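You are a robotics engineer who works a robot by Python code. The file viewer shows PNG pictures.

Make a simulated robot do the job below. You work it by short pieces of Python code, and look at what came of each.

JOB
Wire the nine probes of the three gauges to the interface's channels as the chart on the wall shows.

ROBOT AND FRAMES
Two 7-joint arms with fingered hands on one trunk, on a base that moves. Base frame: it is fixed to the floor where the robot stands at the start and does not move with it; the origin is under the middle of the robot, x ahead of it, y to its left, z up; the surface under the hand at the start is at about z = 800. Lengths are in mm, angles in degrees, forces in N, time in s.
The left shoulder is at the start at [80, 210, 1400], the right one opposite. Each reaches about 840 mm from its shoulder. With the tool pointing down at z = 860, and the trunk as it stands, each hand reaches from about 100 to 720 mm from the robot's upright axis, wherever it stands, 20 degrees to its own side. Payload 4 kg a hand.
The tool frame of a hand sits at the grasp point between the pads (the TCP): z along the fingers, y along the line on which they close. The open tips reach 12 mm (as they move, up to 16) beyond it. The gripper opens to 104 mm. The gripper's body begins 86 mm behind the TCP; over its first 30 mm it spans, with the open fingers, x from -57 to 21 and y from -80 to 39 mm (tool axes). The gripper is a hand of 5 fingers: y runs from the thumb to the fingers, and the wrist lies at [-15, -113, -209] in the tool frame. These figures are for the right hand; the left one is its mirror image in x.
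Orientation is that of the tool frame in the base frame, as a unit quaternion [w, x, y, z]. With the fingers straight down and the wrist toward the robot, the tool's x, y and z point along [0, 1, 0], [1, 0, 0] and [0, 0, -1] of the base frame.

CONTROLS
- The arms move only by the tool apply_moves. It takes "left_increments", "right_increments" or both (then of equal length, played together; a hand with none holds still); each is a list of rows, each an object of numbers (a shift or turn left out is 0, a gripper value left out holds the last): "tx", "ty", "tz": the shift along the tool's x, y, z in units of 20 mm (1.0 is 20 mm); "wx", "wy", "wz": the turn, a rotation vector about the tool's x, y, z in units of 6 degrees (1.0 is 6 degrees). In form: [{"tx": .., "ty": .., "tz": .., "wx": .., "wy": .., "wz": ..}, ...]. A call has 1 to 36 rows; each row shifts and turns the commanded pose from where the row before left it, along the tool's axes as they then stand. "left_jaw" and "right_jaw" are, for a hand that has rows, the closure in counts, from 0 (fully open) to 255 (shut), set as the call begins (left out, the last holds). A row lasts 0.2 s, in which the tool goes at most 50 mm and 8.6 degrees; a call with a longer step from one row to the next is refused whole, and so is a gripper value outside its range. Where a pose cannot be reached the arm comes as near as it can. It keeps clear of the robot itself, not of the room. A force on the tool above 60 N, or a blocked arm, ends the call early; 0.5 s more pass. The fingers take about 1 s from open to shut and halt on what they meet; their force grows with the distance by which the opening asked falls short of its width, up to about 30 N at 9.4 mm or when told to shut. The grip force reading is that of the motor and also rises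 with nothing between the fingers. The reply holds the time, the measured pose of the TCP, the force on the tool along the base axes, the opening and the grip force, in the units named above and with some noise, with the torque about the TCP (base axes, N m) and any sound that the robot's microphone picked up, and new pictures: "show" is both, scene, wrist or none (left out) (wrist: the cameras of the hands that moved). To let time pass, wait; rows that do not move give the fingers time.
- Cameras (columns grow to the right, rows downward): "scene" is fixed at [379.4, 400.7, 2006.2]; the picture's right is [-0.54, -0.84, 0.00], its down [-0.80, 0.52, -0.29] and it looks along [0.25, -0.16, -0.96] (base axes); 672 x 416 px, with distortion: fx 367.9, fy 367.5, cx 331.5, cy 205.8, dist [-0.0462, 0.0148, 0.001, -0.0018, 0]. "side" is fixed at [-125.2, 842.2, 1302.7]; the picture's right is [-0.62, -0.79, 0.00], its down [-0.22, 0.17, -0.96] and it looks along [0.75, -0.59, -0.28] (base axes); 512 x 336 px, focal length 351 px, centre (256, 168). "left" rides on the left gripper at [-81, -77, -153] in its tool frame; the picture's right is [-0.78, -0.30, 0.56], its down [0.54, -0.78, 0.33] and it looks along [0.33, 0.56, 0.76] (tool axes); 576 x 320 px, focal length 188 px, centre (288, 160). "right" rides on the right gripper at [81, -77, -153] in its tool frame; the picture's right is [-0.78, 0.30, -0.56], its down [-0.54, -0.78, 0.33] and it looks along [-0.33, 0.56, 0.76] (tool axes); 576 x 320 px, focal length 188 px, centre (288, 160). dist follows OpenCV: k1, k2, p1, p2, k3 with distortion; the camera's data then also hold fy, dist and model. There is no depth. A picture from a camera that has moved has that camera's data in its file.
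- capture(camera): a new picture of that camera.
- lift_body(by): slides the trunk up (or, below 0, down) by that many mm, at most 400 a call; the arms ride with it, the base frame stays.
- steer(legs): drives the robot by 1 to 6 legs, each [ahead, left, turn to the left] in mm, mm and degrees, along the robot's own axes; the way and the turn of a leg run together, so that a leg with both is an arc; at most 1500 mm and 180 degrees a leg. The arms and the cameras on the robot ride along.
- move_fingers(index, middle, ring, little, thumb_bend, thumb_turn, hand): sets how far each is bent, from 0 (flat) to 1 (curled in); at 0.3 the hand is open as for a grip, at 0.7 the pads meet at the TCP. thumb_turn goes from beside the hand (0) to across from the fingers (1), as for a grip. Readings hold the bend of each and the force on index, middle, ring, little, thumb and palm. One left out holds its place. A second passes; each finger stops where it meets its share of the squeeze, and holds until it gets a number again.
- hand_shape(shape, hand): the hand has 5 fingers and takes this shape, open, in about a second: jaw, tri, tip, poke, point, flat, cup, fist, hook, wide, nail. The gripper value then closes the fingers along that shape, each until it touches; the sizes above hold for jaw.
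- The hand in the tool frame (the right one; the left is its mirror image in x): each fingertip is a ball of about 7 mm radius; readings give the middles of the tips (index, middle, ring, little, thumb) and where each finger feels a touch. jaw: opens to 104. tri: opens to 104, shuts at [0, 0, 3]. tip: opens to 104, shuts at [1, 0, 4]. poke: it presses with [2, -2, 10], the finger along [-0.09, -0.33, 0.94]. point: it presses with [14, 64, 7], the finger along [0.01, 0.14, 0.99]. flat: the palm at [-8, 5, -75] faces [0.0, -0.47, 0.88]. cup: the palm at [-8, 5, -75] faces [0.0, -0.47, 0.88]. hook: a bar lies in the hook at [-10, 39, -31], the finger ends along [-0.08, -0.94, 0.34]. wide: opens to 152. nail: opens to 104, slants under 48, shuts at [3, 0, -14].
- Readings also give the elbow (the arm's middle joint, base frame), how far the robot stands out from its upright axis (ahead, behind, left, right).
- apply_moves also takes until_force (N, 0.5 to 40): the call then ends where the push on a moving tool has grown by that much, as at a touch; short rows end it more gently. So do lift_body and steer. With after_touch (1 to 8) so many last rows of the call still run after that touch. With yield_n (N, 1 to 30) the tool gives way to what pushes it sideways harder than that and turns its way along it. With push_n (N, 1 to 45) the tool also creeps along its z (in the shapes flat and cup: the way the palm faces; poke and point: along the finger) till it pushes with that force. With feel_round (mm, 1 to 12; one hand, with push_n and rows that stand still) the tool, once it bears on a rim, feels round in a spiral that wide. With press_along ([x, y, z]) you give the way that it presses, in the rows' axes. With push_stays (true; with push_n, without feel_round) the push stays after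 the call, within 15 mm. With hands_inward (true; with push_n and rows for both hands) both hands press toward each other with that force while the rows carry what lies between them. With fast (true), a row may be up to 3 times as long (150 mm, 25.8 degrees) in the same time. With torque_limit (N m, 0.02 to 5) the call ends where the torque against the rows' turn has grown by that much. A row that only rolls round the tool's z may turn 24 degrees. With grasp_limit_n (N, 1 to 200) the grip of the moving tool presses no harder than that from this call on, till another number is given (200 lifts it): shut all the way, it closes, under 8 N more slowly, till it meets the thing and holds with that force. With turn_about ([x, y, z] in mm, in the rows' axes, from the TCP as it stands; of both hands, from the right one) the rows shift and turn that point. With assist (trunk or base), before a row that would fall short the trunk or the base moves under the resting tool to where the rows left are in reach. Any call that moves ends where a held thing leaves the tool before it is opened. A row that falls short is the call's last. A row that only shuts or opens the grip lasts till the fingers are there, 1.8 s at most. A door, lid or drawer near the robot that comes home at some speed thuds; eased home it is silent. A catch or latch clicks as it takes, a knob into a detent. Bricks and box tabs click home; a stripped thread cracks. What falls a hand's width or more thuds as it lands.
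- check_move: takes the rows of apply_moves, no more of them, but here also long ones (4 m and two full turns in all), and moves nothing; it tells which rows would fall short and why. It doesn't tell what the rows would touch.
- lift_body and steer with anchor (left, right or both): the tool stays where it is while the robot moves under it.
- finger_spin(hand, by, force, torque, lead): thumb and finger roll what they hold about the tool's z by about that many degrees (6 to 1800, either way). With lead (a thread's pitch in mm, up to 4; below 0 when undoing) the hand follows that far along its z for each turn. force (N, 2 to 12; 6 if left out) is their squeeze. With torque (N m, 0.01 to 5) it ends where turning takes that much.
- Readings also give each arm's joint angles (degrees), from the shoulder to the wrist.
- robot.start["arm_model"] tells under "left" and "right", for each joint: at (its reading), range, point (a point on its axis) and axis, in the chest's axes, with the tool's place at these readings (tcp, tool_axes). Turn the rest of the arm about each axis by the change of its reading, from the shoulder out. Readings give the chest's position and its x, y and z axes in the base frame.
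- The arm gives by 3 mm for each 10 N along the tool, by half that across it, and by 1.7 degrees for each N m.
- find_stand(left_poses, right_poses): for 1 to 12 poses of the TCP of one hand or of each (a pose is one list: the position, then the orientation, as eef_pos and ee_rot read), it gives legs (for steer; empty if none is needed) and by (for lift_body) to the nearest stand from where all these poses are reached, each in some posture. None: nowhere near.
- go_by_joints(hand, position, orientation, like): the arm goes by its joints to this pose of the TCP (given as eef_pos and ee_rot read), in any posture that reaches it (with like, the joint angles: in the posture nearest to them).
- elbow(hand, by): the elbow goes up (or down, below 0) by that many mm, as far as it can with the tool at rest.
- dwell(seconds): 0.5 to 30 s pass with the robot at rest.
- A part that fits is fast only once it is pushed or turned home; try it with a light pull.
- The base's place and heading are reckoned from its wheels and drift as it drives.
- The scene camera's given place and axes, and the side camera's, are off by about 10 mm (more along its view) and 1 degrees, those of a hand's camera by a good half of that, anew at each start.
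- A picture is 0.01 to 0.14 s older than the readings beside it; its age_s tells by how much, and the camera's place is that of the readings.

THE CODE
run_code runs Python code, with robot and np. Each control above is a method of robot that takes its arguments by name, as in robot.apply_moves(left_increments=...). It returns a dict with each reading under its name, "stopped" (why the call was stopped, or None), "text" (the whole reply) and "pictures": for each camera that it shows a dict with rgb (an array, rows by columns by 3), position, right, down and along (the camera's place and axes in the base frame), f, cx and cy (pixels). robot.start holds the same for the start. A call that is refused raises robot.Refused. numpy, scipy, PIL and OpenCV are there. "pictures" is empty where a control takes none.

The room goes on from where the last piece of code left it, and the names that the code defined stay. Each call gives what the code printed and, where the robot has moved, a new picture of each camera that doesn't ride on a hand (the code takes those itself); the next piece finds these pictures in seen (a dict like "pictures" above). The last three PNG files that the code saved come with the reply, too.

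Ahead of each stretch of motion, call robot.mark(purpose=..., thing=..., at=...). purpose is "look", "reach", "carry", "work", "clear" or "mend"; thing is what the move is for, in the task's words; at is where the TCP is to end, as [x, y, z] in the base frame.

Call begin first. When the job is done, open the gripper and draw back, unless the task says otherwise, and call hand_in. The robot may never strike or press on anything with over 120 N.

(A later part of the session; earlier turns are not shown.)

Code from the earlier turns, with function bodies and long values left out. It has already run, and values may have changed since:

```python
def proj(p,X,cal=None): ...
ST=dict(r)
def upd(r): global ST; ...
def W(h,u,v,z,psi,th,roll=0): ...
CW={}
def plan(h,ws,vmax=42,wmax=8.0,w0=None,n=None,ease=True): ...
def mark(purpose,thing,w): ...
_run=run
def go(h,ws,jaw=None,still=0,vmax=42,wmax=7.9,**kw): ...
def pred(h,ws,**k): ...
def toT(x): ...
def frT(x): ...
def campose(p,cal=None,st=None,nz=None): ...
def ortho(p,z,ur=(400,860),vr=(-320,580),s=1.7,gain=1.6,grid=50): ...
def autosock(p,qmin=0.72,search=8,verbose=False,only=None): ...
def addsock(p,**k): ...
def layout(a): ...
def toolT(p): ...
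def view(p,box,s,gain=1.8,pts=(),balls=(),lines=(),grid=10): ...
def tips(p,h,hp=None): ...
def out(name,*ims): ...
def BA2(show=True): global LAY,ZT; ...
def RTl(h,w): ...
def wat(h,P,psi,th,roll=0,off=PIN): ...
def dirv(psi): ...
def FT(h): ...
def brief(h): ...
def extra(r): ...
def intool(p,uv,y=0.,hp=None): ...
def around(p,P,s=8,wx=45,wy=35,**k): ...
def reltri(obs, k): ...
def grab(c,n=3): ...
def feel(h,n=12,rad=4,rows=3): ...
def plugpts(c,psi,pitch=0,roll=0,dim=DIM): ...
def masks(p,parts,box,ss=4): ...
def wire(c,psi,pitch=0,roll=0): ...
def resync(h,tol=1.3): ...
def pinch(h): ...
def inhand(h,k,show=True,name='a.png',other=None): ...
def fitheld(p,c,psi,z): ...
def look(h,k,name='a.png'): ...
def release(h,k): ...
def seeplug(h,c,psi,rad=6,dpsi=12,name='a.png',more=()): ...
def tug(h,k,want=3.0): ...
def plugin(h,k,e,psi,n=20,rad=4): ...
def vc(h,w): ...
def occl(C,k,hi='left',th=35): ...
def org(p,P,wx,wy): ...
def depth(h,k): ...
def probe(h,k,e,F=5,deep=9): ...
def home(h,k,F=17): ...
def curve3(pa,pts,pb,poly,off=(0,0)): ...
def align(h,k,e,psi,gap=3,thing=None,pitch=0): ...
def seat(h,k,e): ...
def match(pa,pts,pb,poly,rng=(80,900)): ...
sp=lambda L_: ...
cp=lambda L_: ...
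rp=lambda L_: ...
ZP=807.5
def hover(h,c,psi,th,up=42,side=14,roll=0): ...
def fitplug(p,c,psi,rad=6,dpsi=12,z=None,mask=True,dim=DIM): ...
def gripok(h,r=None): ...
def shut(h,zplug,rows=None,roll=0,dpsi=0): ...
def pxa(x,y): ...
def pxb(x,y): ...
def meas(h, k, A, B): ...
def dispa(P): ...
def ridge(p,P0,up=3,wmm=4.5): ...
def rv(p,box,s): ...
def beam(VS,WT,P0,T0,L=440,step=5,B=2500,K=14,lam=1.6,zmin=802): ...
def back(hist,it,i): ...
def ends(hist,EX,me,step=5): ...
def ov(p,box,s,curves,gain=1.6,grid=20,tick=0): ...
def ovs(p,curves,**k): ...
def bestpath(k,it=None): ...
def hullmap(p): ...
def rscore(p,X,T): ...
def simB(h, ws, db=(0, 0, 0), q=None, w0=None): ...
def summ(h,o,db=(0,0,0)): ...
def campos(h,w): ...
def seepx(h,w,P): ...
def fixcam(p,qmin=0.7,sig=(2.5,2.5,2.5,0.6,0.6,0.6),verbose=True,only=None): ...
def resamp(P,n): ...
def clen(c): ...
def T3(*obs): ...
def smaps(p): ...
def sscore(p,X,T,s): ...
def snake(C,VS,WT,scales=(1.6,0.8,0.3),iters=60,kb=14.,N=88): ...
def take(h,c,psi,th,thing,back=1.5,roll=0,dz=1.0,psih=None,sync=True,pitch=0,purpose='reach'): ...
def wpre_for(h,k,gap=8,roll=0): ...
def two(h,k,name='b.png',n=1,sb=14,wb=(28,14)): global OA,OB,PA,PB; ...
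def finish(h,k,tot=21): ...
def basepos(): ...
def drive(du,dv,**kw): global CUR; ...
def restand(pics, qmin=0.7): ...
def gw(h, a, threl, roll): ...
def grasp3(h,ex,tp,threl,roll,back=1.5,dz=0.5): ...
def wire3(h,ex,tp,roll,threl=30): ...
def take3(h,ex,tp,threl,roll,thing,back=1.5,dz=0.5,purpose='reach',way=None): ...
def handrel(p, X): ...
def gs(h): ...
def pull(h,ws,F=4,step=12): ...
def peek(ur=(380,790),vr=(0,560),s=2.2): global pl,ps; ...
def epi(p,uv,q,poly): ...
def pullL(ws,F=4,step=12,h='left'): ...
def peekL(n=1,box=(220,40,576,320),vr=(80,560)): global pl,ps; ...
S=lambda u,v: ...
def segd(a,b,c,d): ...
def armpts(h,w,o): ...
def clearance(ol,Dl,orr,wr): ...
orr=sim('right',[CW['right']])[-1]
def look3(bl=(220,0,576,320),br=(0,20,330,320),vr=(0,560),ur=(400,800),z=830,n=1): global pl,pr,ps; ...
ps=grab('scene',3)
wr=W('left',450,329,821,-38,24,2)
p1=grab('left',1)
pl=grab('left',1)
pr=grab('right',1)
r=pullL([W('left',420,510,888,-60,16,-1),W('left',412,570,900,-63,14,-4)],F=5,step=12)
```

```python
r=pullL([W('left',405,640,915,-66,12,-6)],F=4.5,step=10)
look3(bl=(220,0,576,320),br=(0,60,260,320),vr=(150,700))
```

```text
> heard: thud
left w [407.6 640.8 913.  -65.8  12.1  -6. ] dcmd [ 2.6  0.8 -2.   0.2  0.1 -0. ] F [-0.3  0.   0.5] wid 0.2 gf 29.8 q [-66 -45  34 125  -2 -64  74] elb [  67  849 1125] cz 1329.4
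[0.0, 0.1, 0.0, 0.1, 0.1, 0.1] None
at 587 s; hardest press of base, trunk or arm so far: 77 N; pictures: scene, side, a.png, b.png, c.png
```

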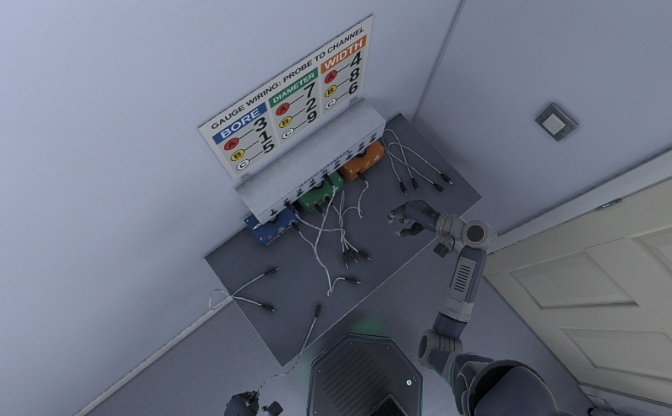

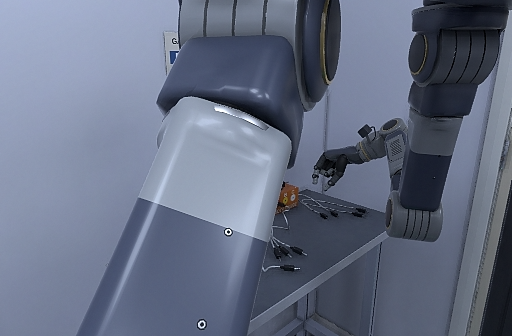

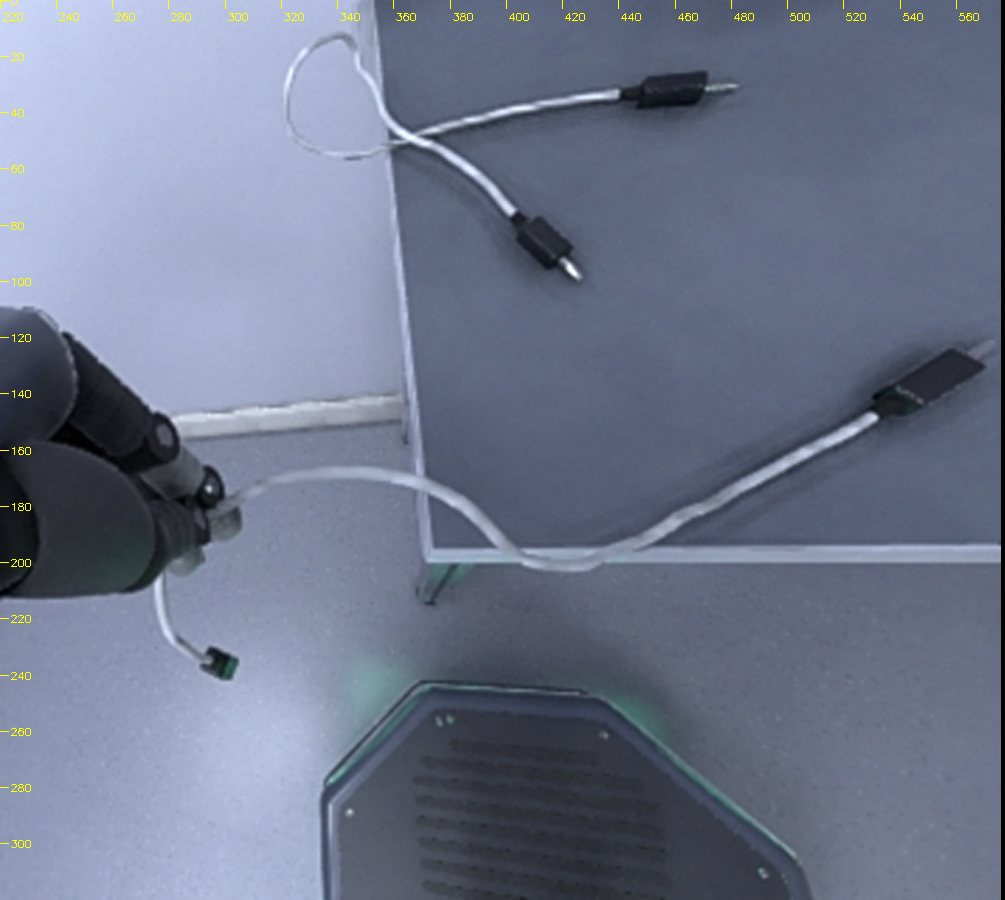

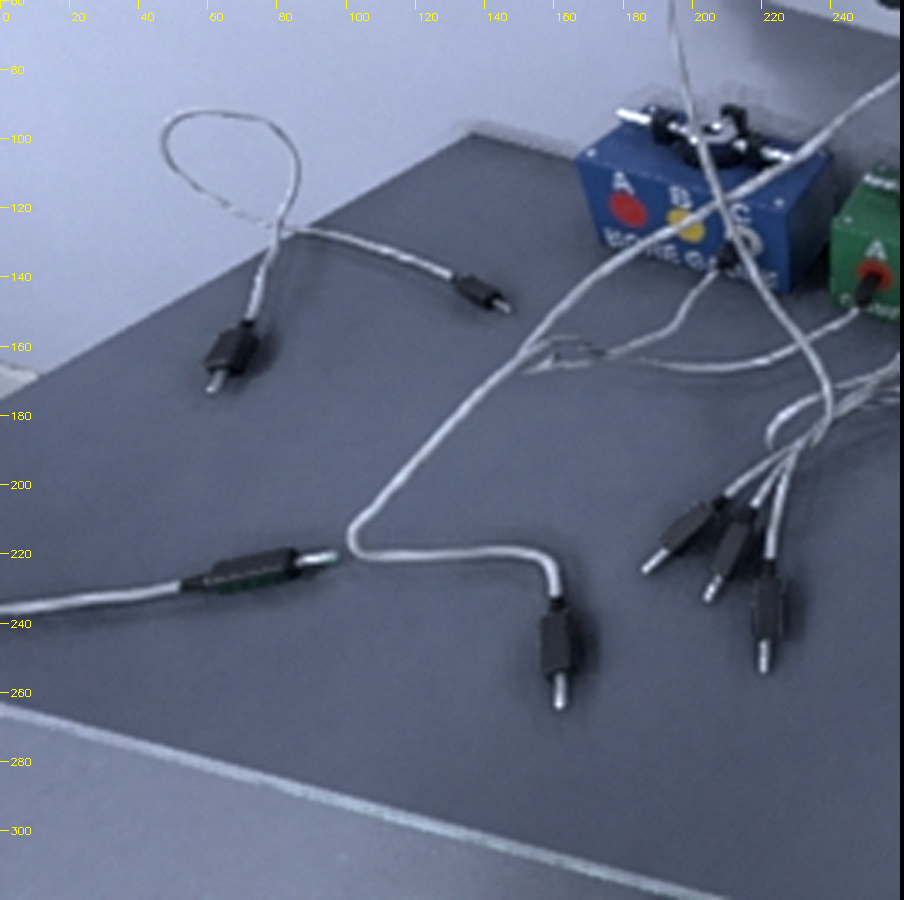

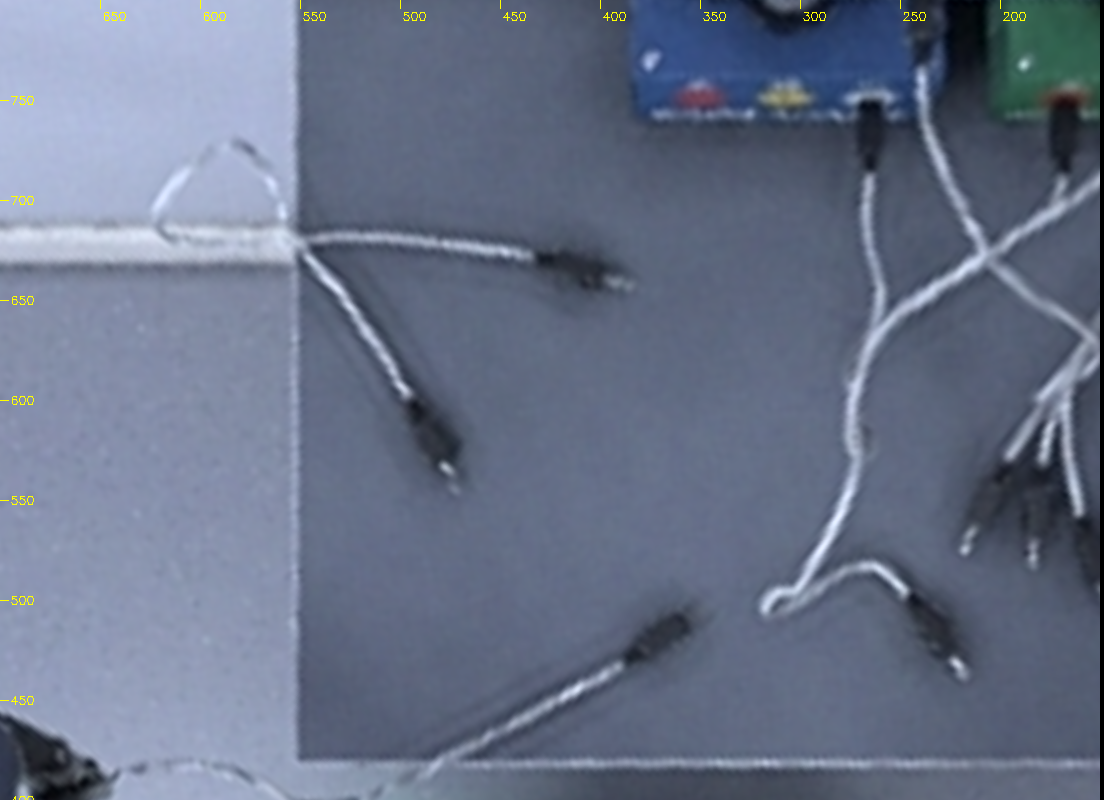

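```python
ws=[W('left',425,612,985,-78,12,-6),W('left',475,540,995,-98,12,-4),W('left',528,452,982,-108,12,-2)]
ws2=[W('left',522,462,940,-110,12,-2),W('left',503,495,885,-113,12,-2),W('left',495,508,838,-115,12,-2)]
o=pred('left',ws+ws2)
mark('mend',"the freed lead: lay it on the table",ws2[-1])
r=go('left',ws,vmax=28)
look3(bl=(220,0,576,320),br=(0,60,260,320),vr=(150,700))
```

```text
pred left n 12 q [-67.1  -7.3  51.1  92.6  23.9 -55.4 -11. ] err 0.0 minmargin 14 elb [ 134.5  689.  1033.9] elb vmin 566 elb zmin 1030 wrist [ 423.3  605.7 1043.4]
left w [ 529.3  451.6  981.8 -108.2   12.3   -1.9] dcmd [ 1.3 -0.4 -0.2 -0.2  0.3  0.1] F [ 0.4 -0.2  0.4] wid 0.2 gf 29.8 q [-77  23  67 106  -4 -82 -10] elb [ 179  538 1050] cz 1329.0
at 592 s; hardest press of base, trunk or arm so far: 77 N; pictures: scene, side, a.png, b.png, c.png
```

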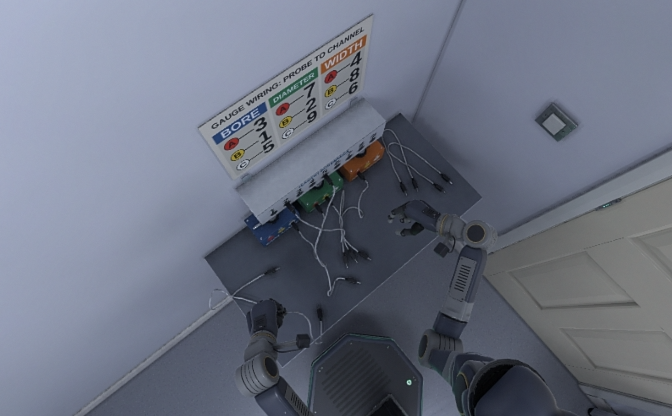

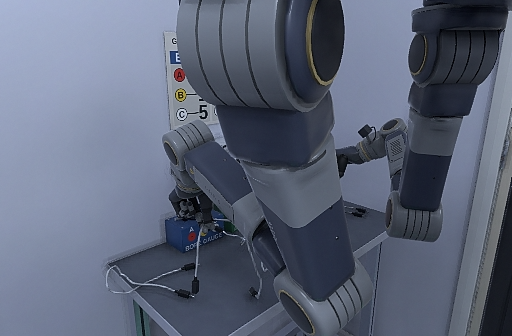

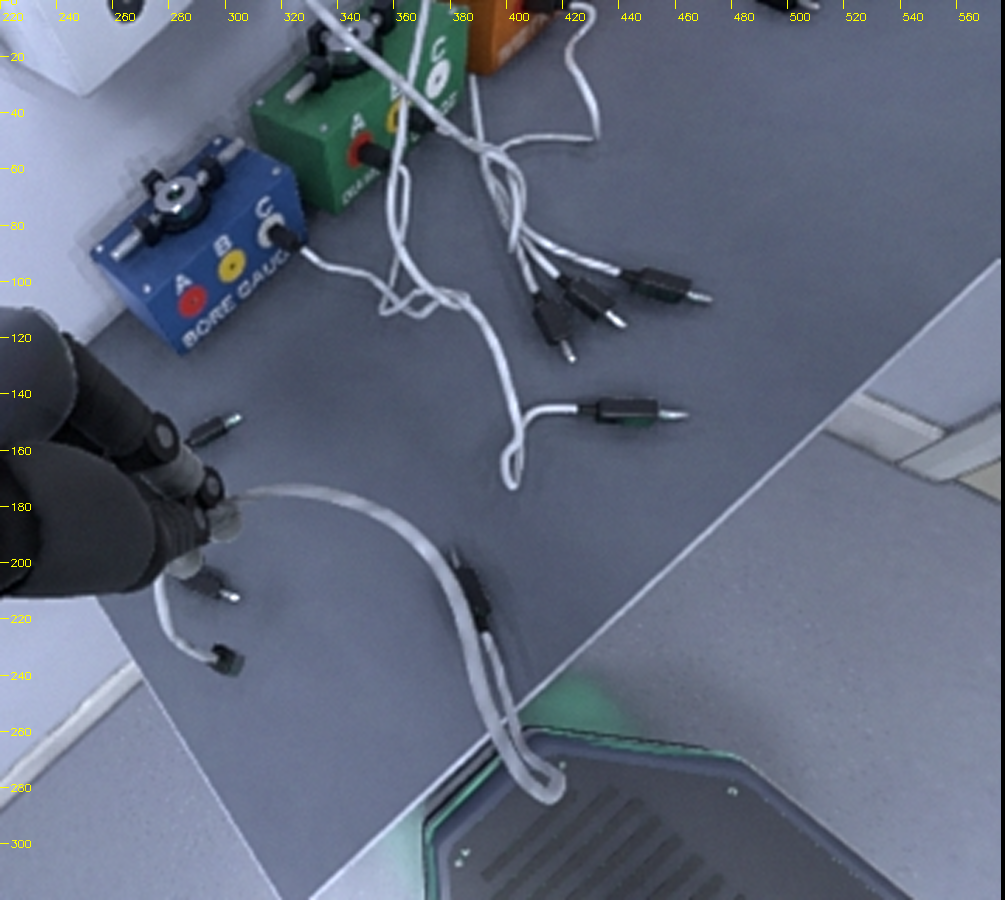

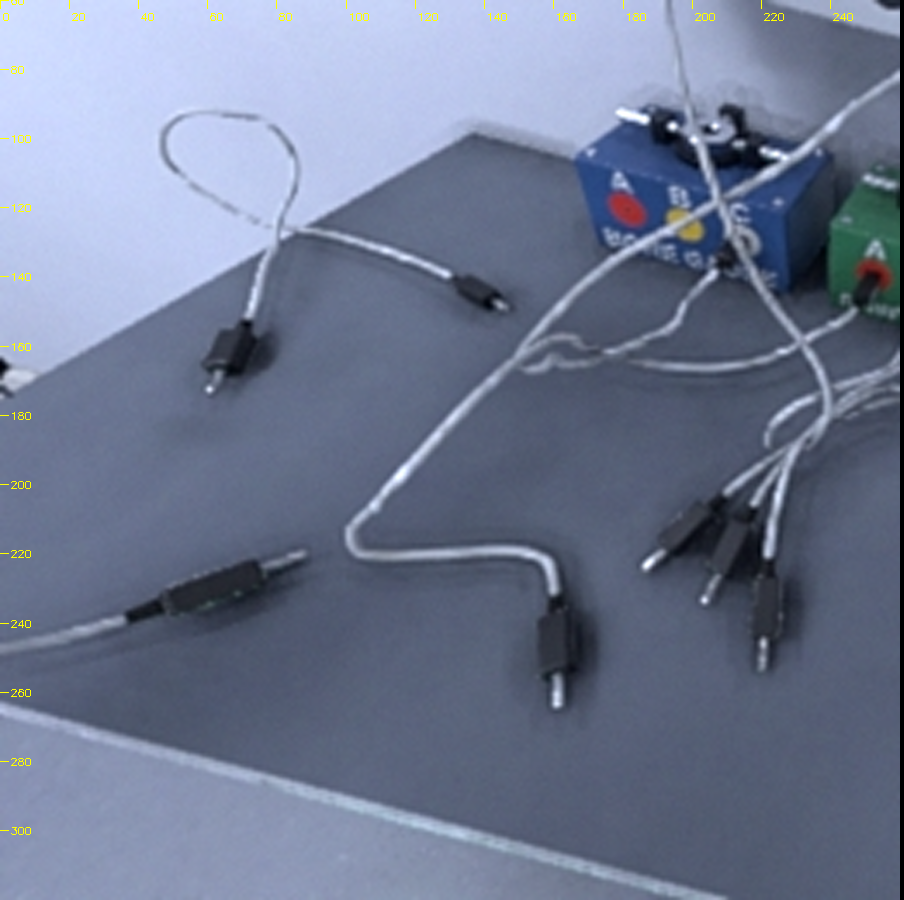

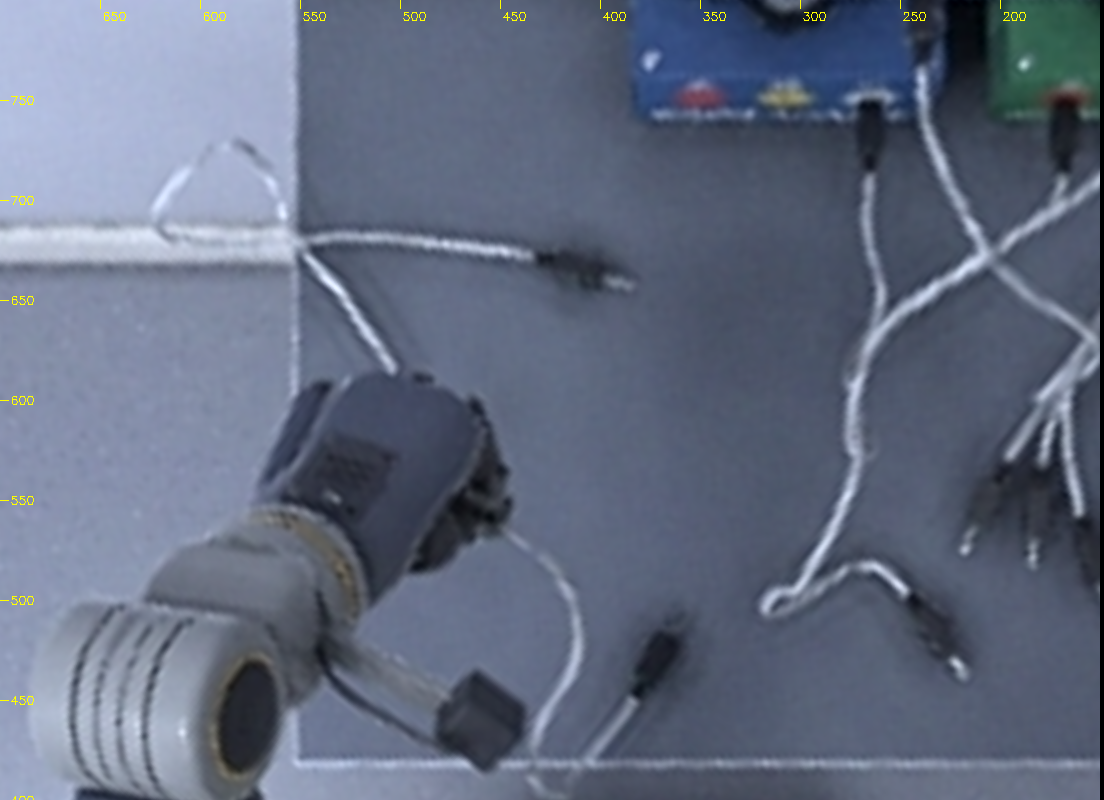

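```python
pd=grab('side',1)
out('a.png',view(pd,(160,215,290,320),8,gain=1.7,grid=10))
print(proj(pd,np.array([[582,485,ZP],[667,412,ZP],[472,374,ZP]])))
T3((pl,(301,235)),(pd,(195,286)))
T3((pl,(301,235)),(pr,(0,167)))
T3((pl,(415,284)),(ps,proj(ps,np.array([400,418,830.]))[0]))
```

```text
[[184.4 293.7]
 [190.3 266.9]
 [252.4 294.1]]
[519.9 494.3 863.1] [np.float64(0.6), np.float64(0.4)]
[520.8 495.6 853.4] [np.float64(0.6), np.float64(0.7)]
[398.8 419.6 865.6] [np.float64(4.2), np.float64(1.5)]
at 592 s; hardest press of base, trunk or arm so far: 77 N; pictures: a.png
```

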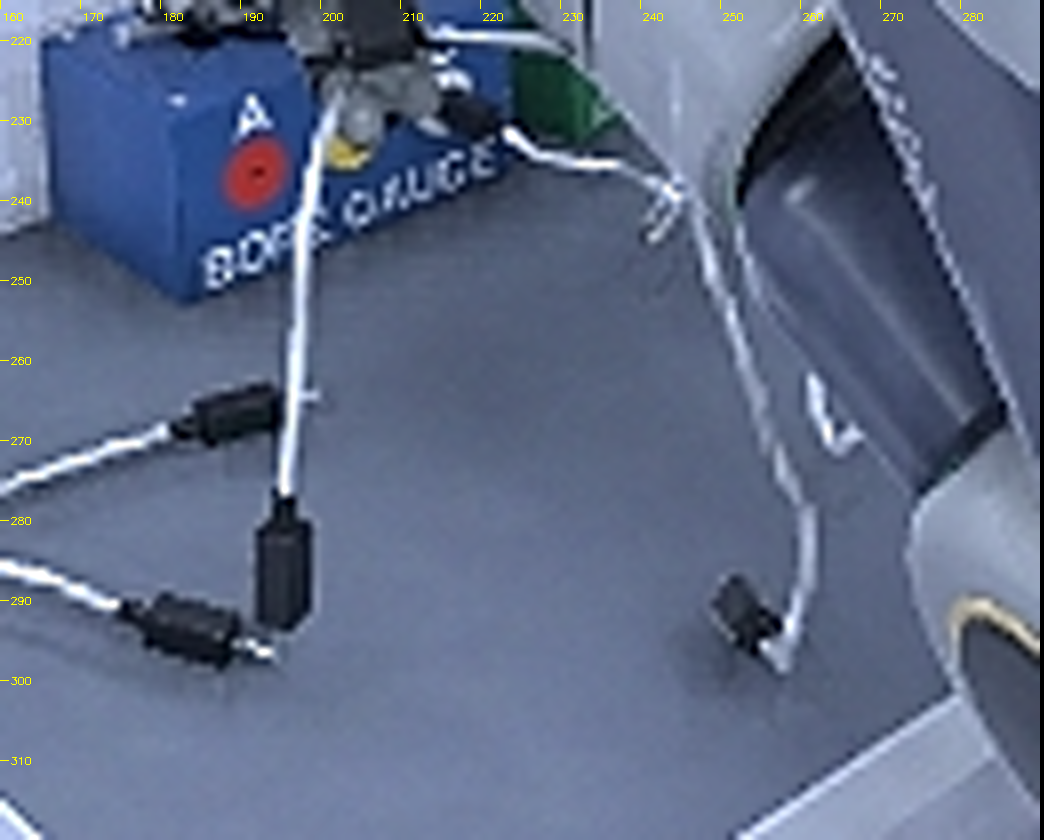

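```python
ws=[W('left',580,370,972,-112,12,-2),W('left',598,338,948,-114,12,-2),W('left',575,378,895,-120,12,-2),W('left',545,422,838,-125,12,-2)]
o=pred('left',ws); print(clearance(o,plan('left',ws),orr,CW['right']))
mark('mend',"the freed lead: lay it on the table",ws[-1])
r=go('left',ws,vmax=24)
look3(bl=(220,0,576,320),br=(0,60,260,320),vr=(150,700))
```

```text
pred left n 8 q [-61.3  17.6  54.1  76.4  13.3 -61.  -29.7] err 0.0 minmargin 34 elb [ 193.6  572.6 1039.9] elb vmin 486 elb zmin 1040 wrist [ 491.3  530.6 1043.4]
277.3970997791762
left w [ 545.8  421.5  838.2 -124.9   12.    -1.8] dcmd [ 0.8 -0.5  0.2  0.1 -0.   0.2] F [-0.6  0.7  0.6] wid 0.2 gf 29.8 q [-66  20  62  77  11 -62 -33] elb [ 193  558 1045] cz 1329.0
at 596 s; hardest press of base, trunk or arm so far: 77 N; pictures: scene, side, a.png, b.png, c.png
```

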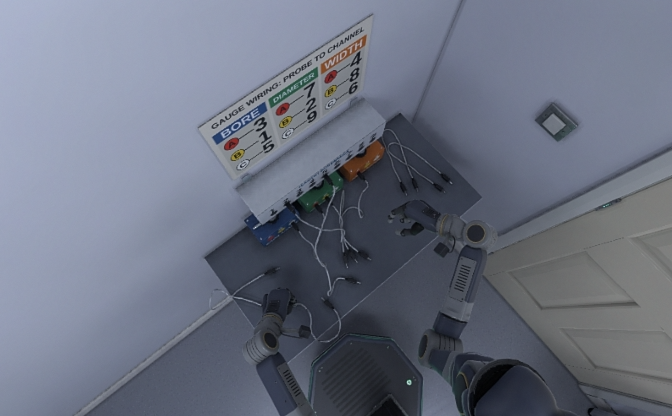

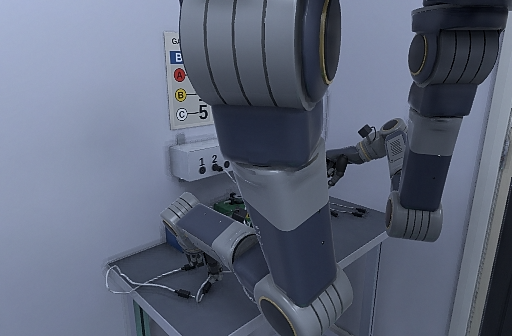

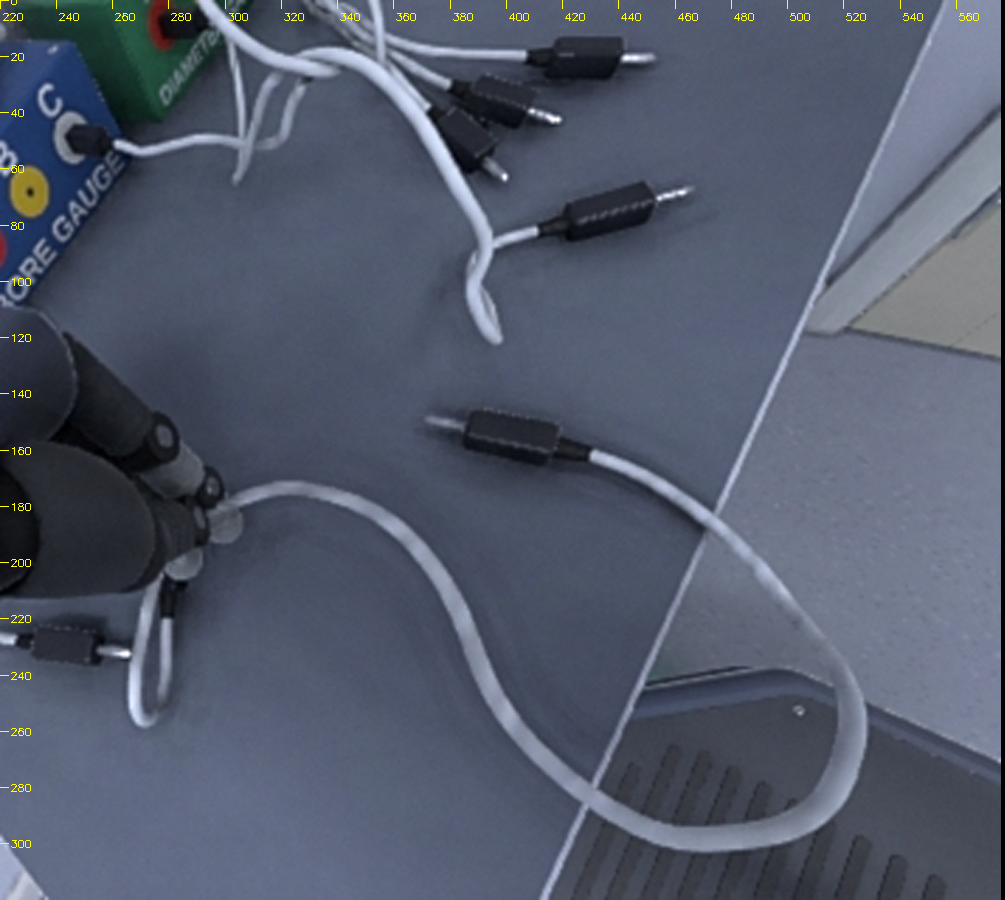

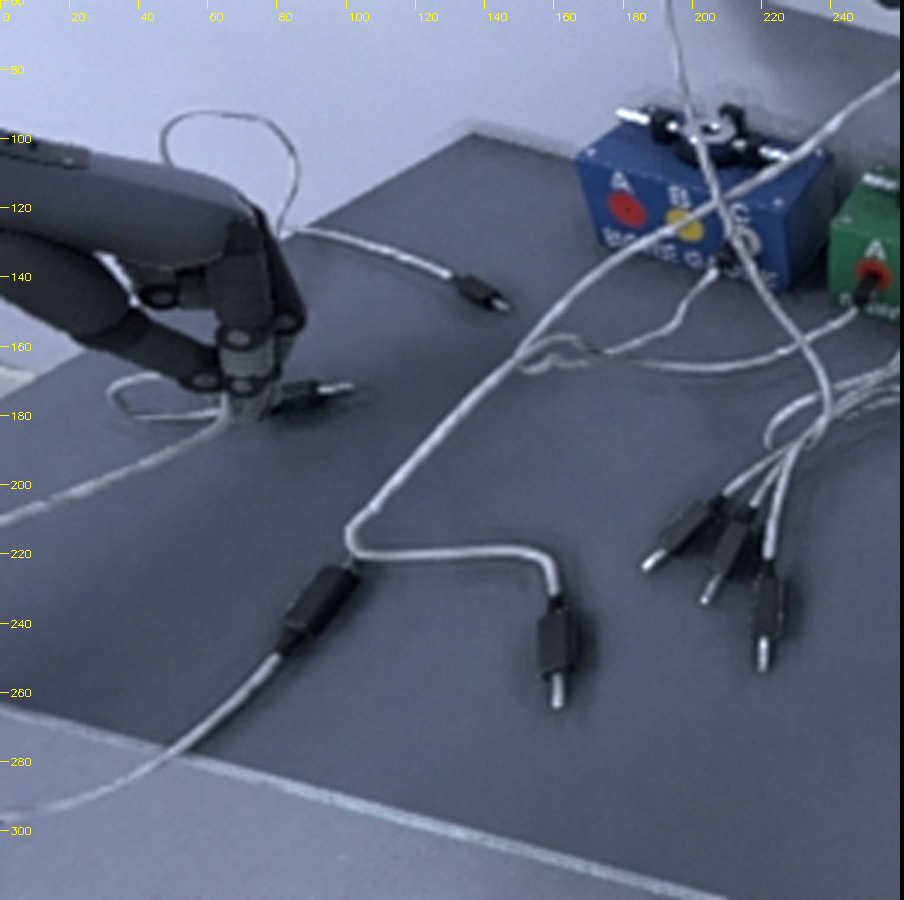

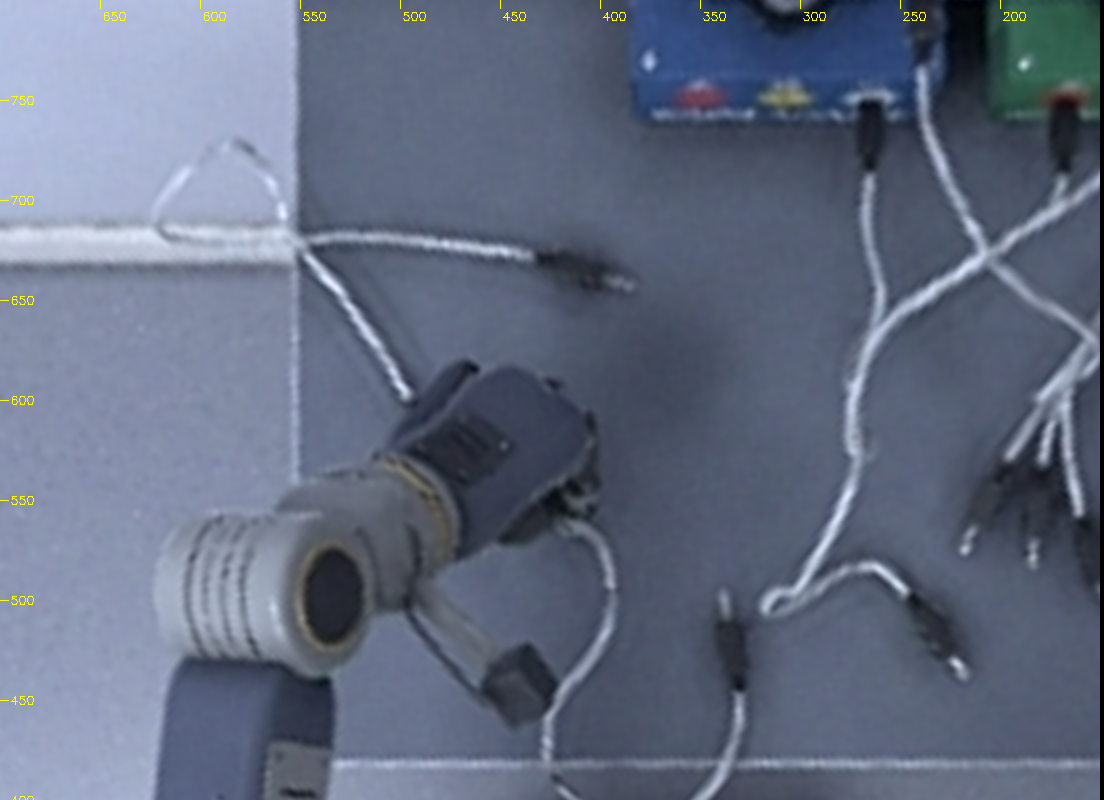

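```python
w0=CW['left'].copy()
mark('clear',"the freed lead",w0+[0,0,60,0,0,0])
r=_run('left',np.array([w0,w0,w0+[0,0,2,0,0,0],w0+[0,0,8,0,0,0],w0+[0,0,22,3,0,0],w0+[-2,-2,42,8,0,0],w0+[-4,-5,60,14,0,0]]),jaw=20)
print(ST['left_finger forces'])
look3(bl=(220,0,576,320),br=(0,60,260,320),vr=(150,700))
```

```text
left w [ 543.2  417.4  897.9 -111.    12.2   -1.5] dcmd [ 2.2  0.4 -0.1  0.   0.2  0.5] F [-0.  -0.2 -0.6] wid 93.2 gf 0.0 q [-78  19  65  90   0 -64  -9] elb [ 172  561 1040] cz 1329.9
[0.0, 0.1, 0.1, 0.1, 0.0, 0.1]
at 598 s; hardest press of base, trunk or arm so far: 77 N; pictures: scene, side, a.png, b.png, c.png
```

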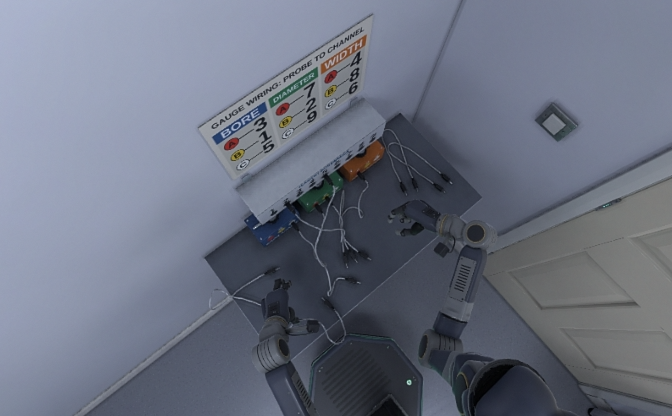

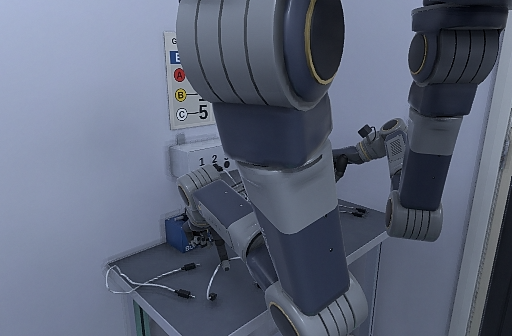

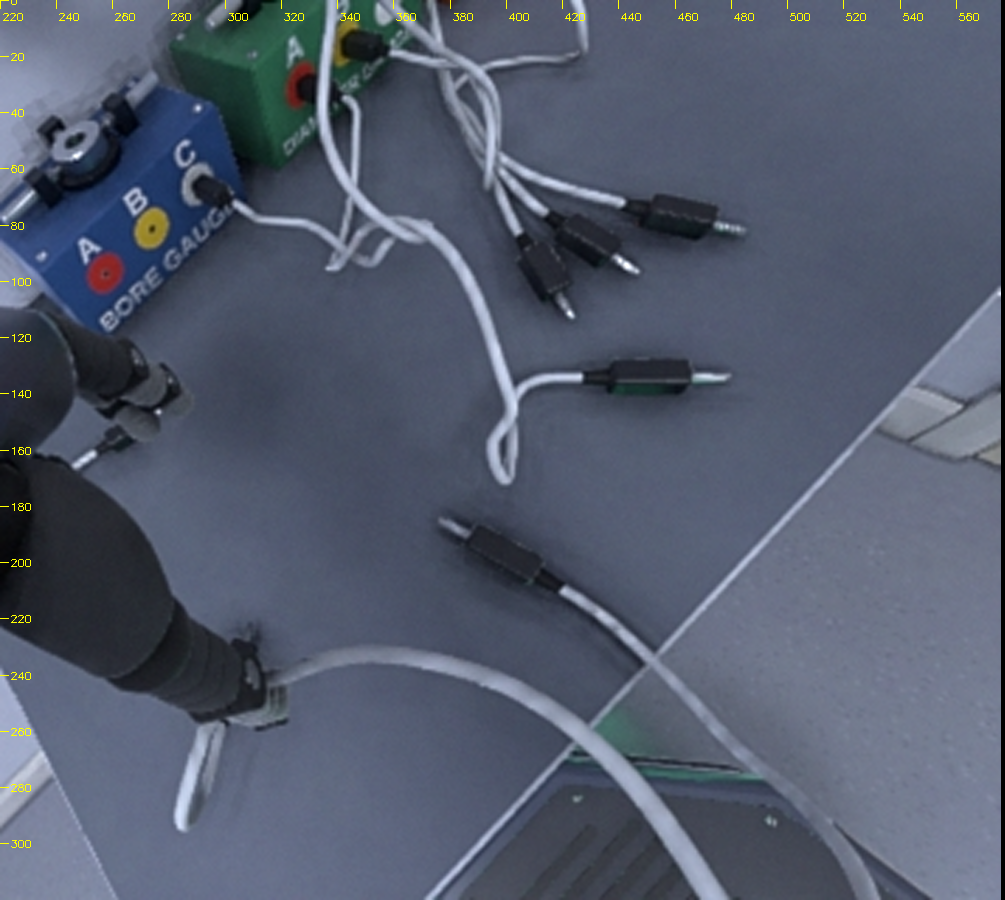

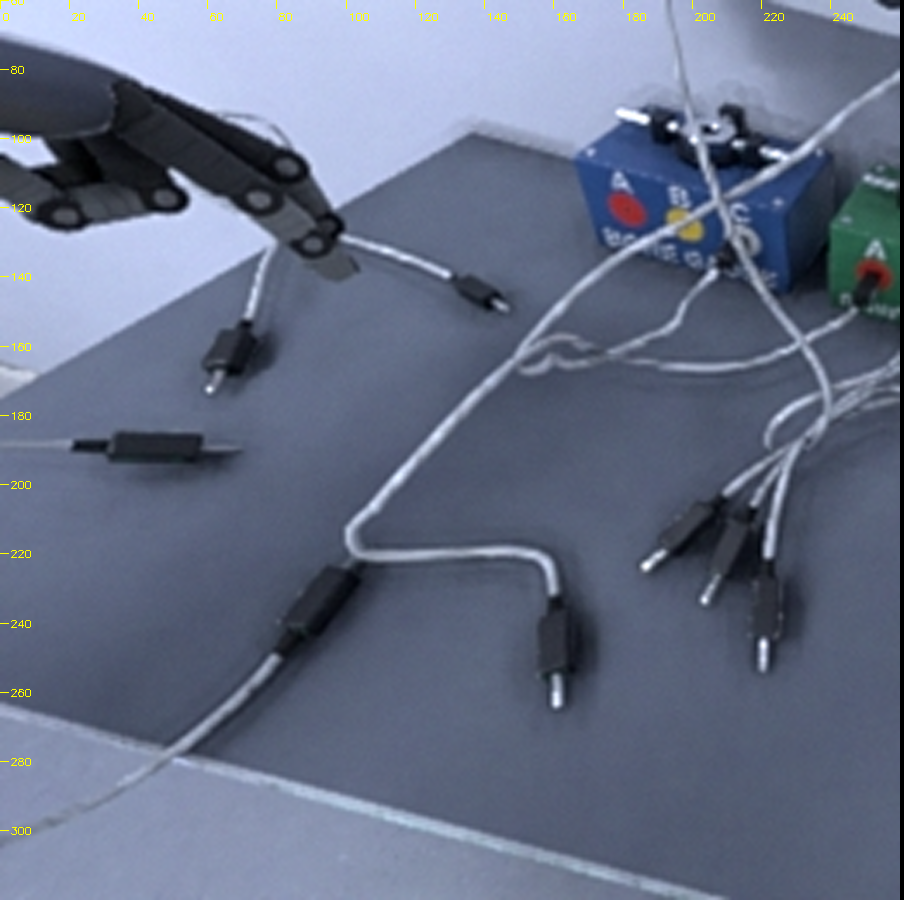

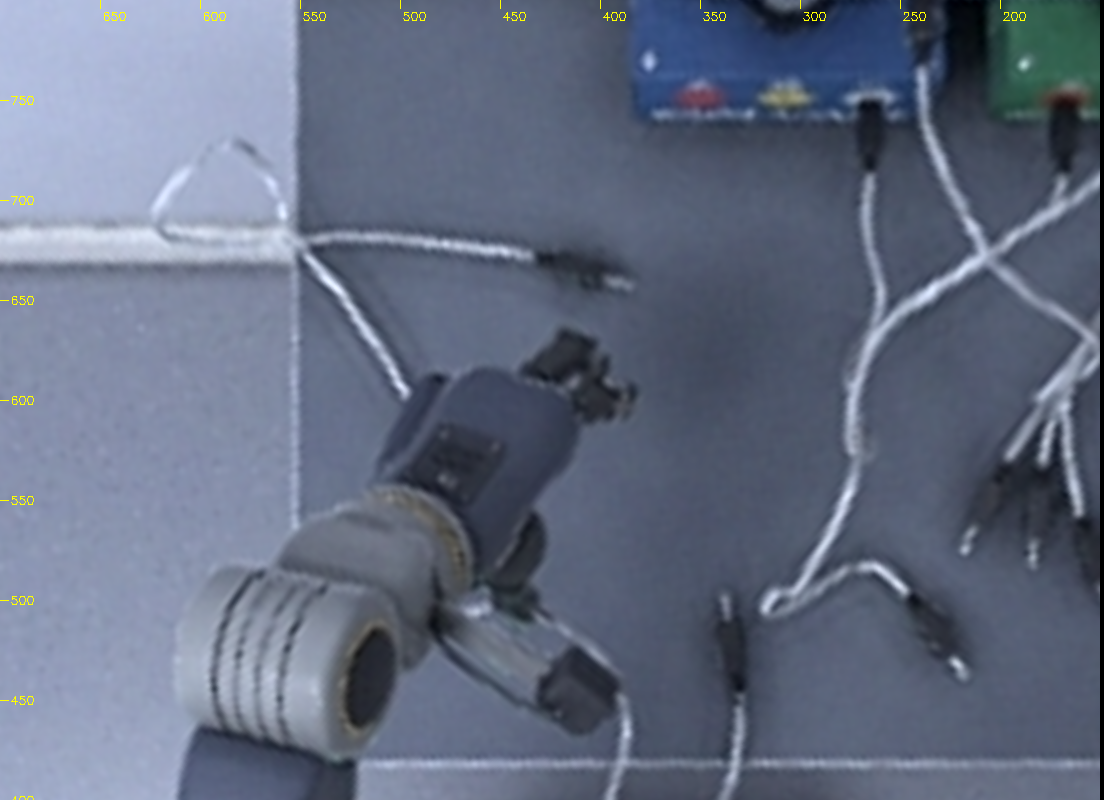

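```python
ws=[W('left',532,415,862,-98,14,-27)]
o=pred('left',ws)
mark('clear',"the freed lead",ws[-1])
r=go('left',ws,vmax=24,still=1)
print(ST['left_finger forces'])
look3(bl=(220,0,576,320),br=(0,60,260,320),vr=(150,700))
```

```text
pred left n 5 q [-60.7  33.4  59.   71.1 -16.4 -79.6   4.6] err 0.0 minmargin 33 elb [ 231.4  504.1 1074.3] elb vmin 504 elb zmin 1047 wrist [ 530.7  481.  1091.1]
left w [534.4 415.4 861.1 -98.2  14.5 -27.1] dcmd [ 2.4  0.4 -0.9 -0.2  0.5 -0.1] F [-0.7  0.1 -0.4] wid 93.2 gf 0.0 q [-63  36  64  71 -19 -79   2] elb [ 230  493 1080] cz 1329.4
[0.0, 0.0, 0.0, 0.0, 0.0, 0.0]
at 600 s; hardest press of base, trunk or arm so far: 77 N; pictures: scene, side, a.png, b.png, c.png
```

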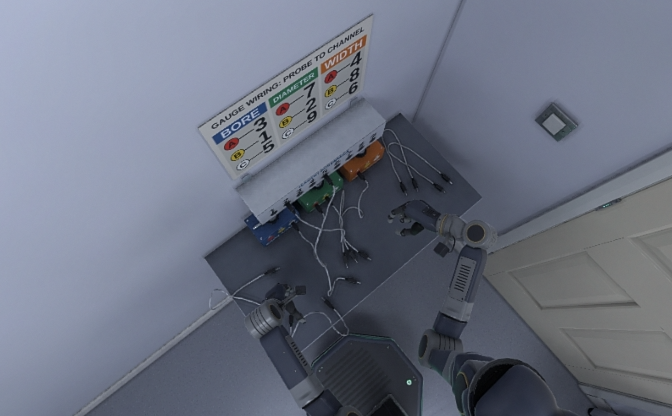

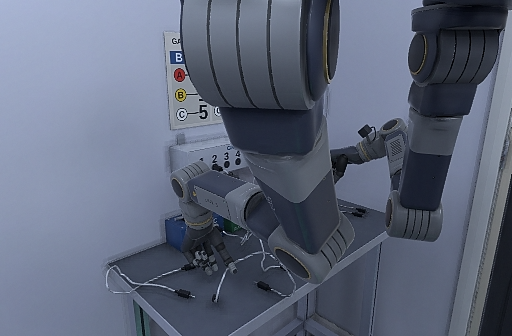

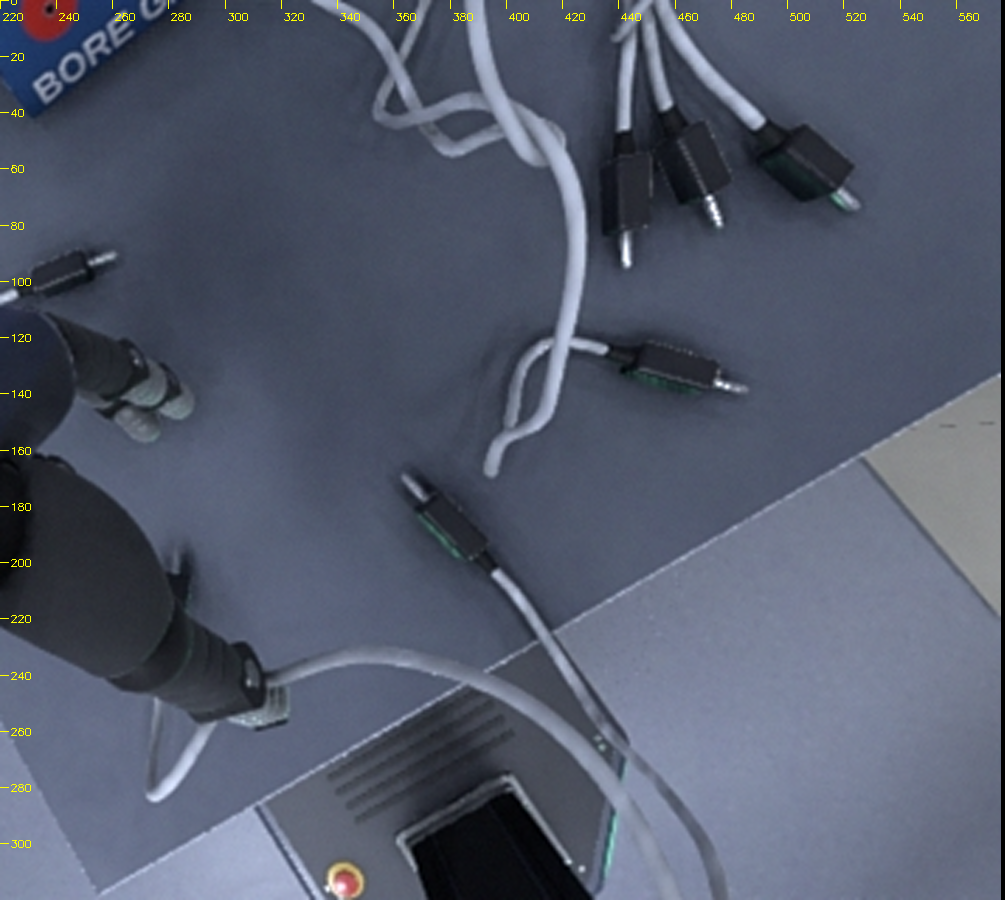

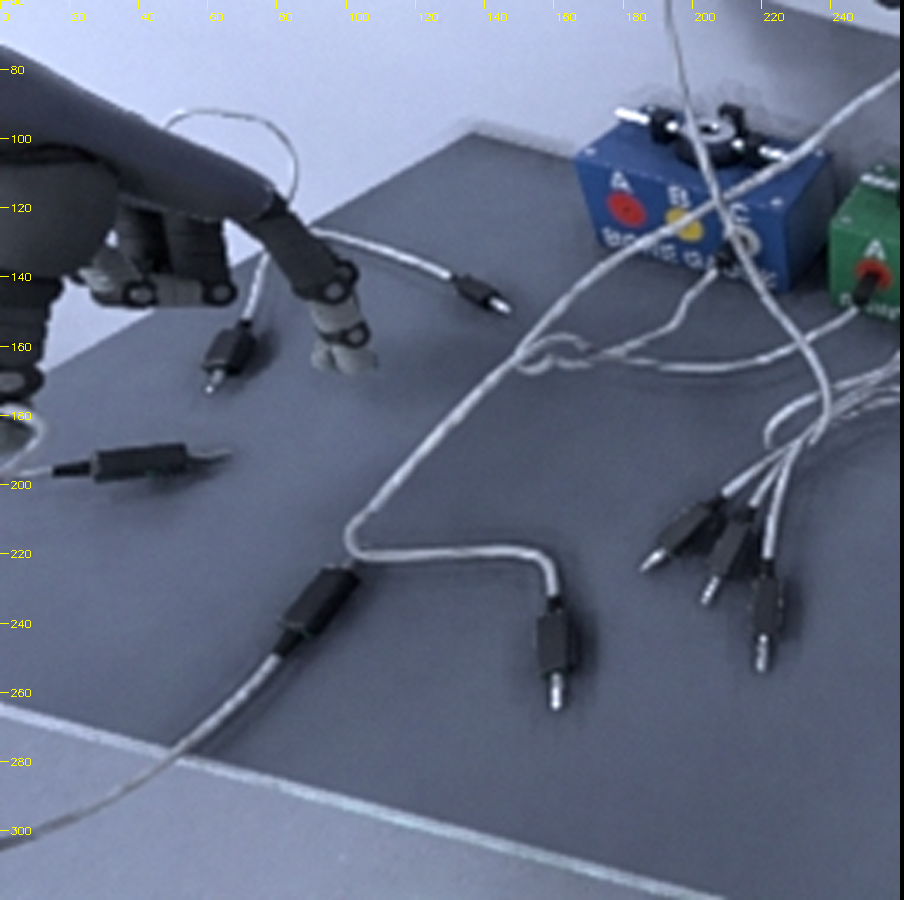

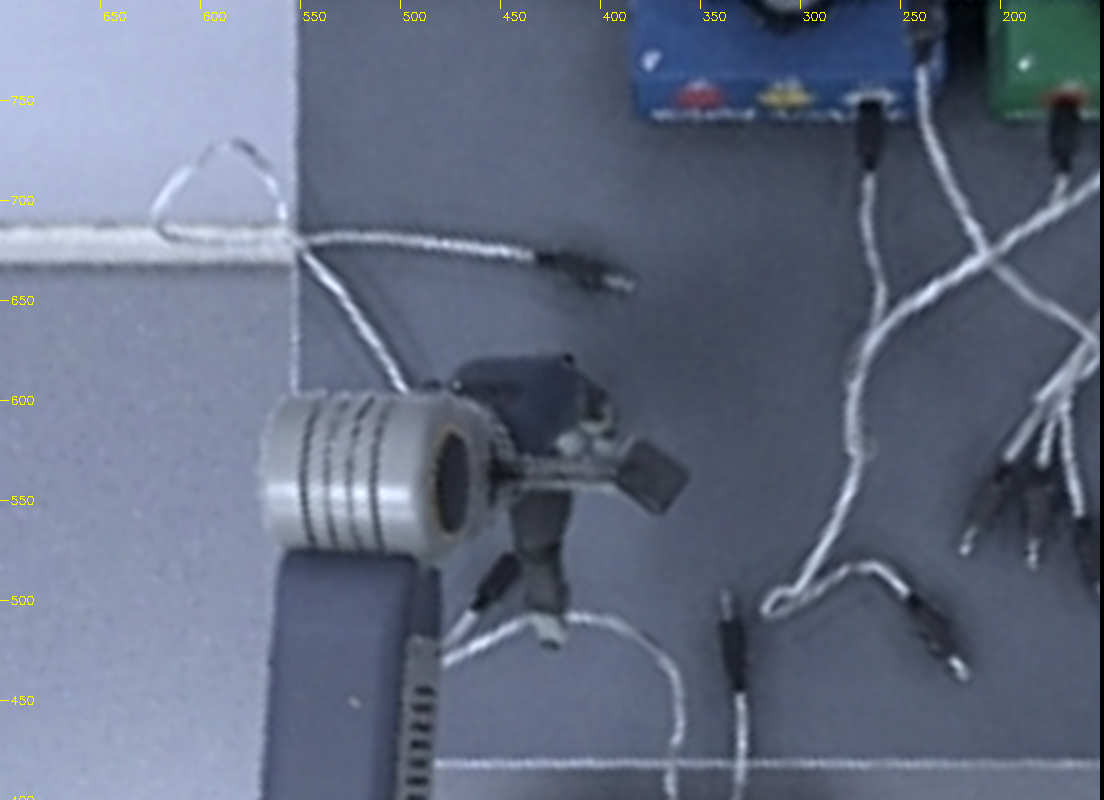

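```python
ws=[W('left',530,412,878,-95,16,-34),W('left',522,405,925,-88,18,-36)]
o=pred('left',ws)
mark('clear',"the freed lead",ws[-1])
r=go('left',ws,vmax=30)
print(ST['left_finger forces'])
look3(bl=(220,0,576,320),br=(0,60,260,320),vr=(150,700),ur=(300,800))
```

```text
pred left n 4 q [-62.9  43.3  67.3  76.8 -25.  -92.7  12. ] err 0.0 minmargin 22 elb [ 244.9  462.7 1106. ] elb vmin 463 elb zmin 1087 wrist [ 541.7  484.6 1148.9]
left w [525.8 405.7 924.4 -87.8  18.  -35.7] dcmd [ 3.8  0.7 -0.6  0.2  0.   0.3] F [-0.3 -0.6 -0.6] wid 93.2 gf 0.1 q [-63  43  66  77 -24 -93  12] elb [ 246  465 1104] cz 1328.1
[0.1, 0.0, 0.0, 0.0, 0.0, 0.0]
at 602 s; hardest press of base, trunk or arm so far: 77 N; pictures: scene, side, a.png, b.png, c.png
```

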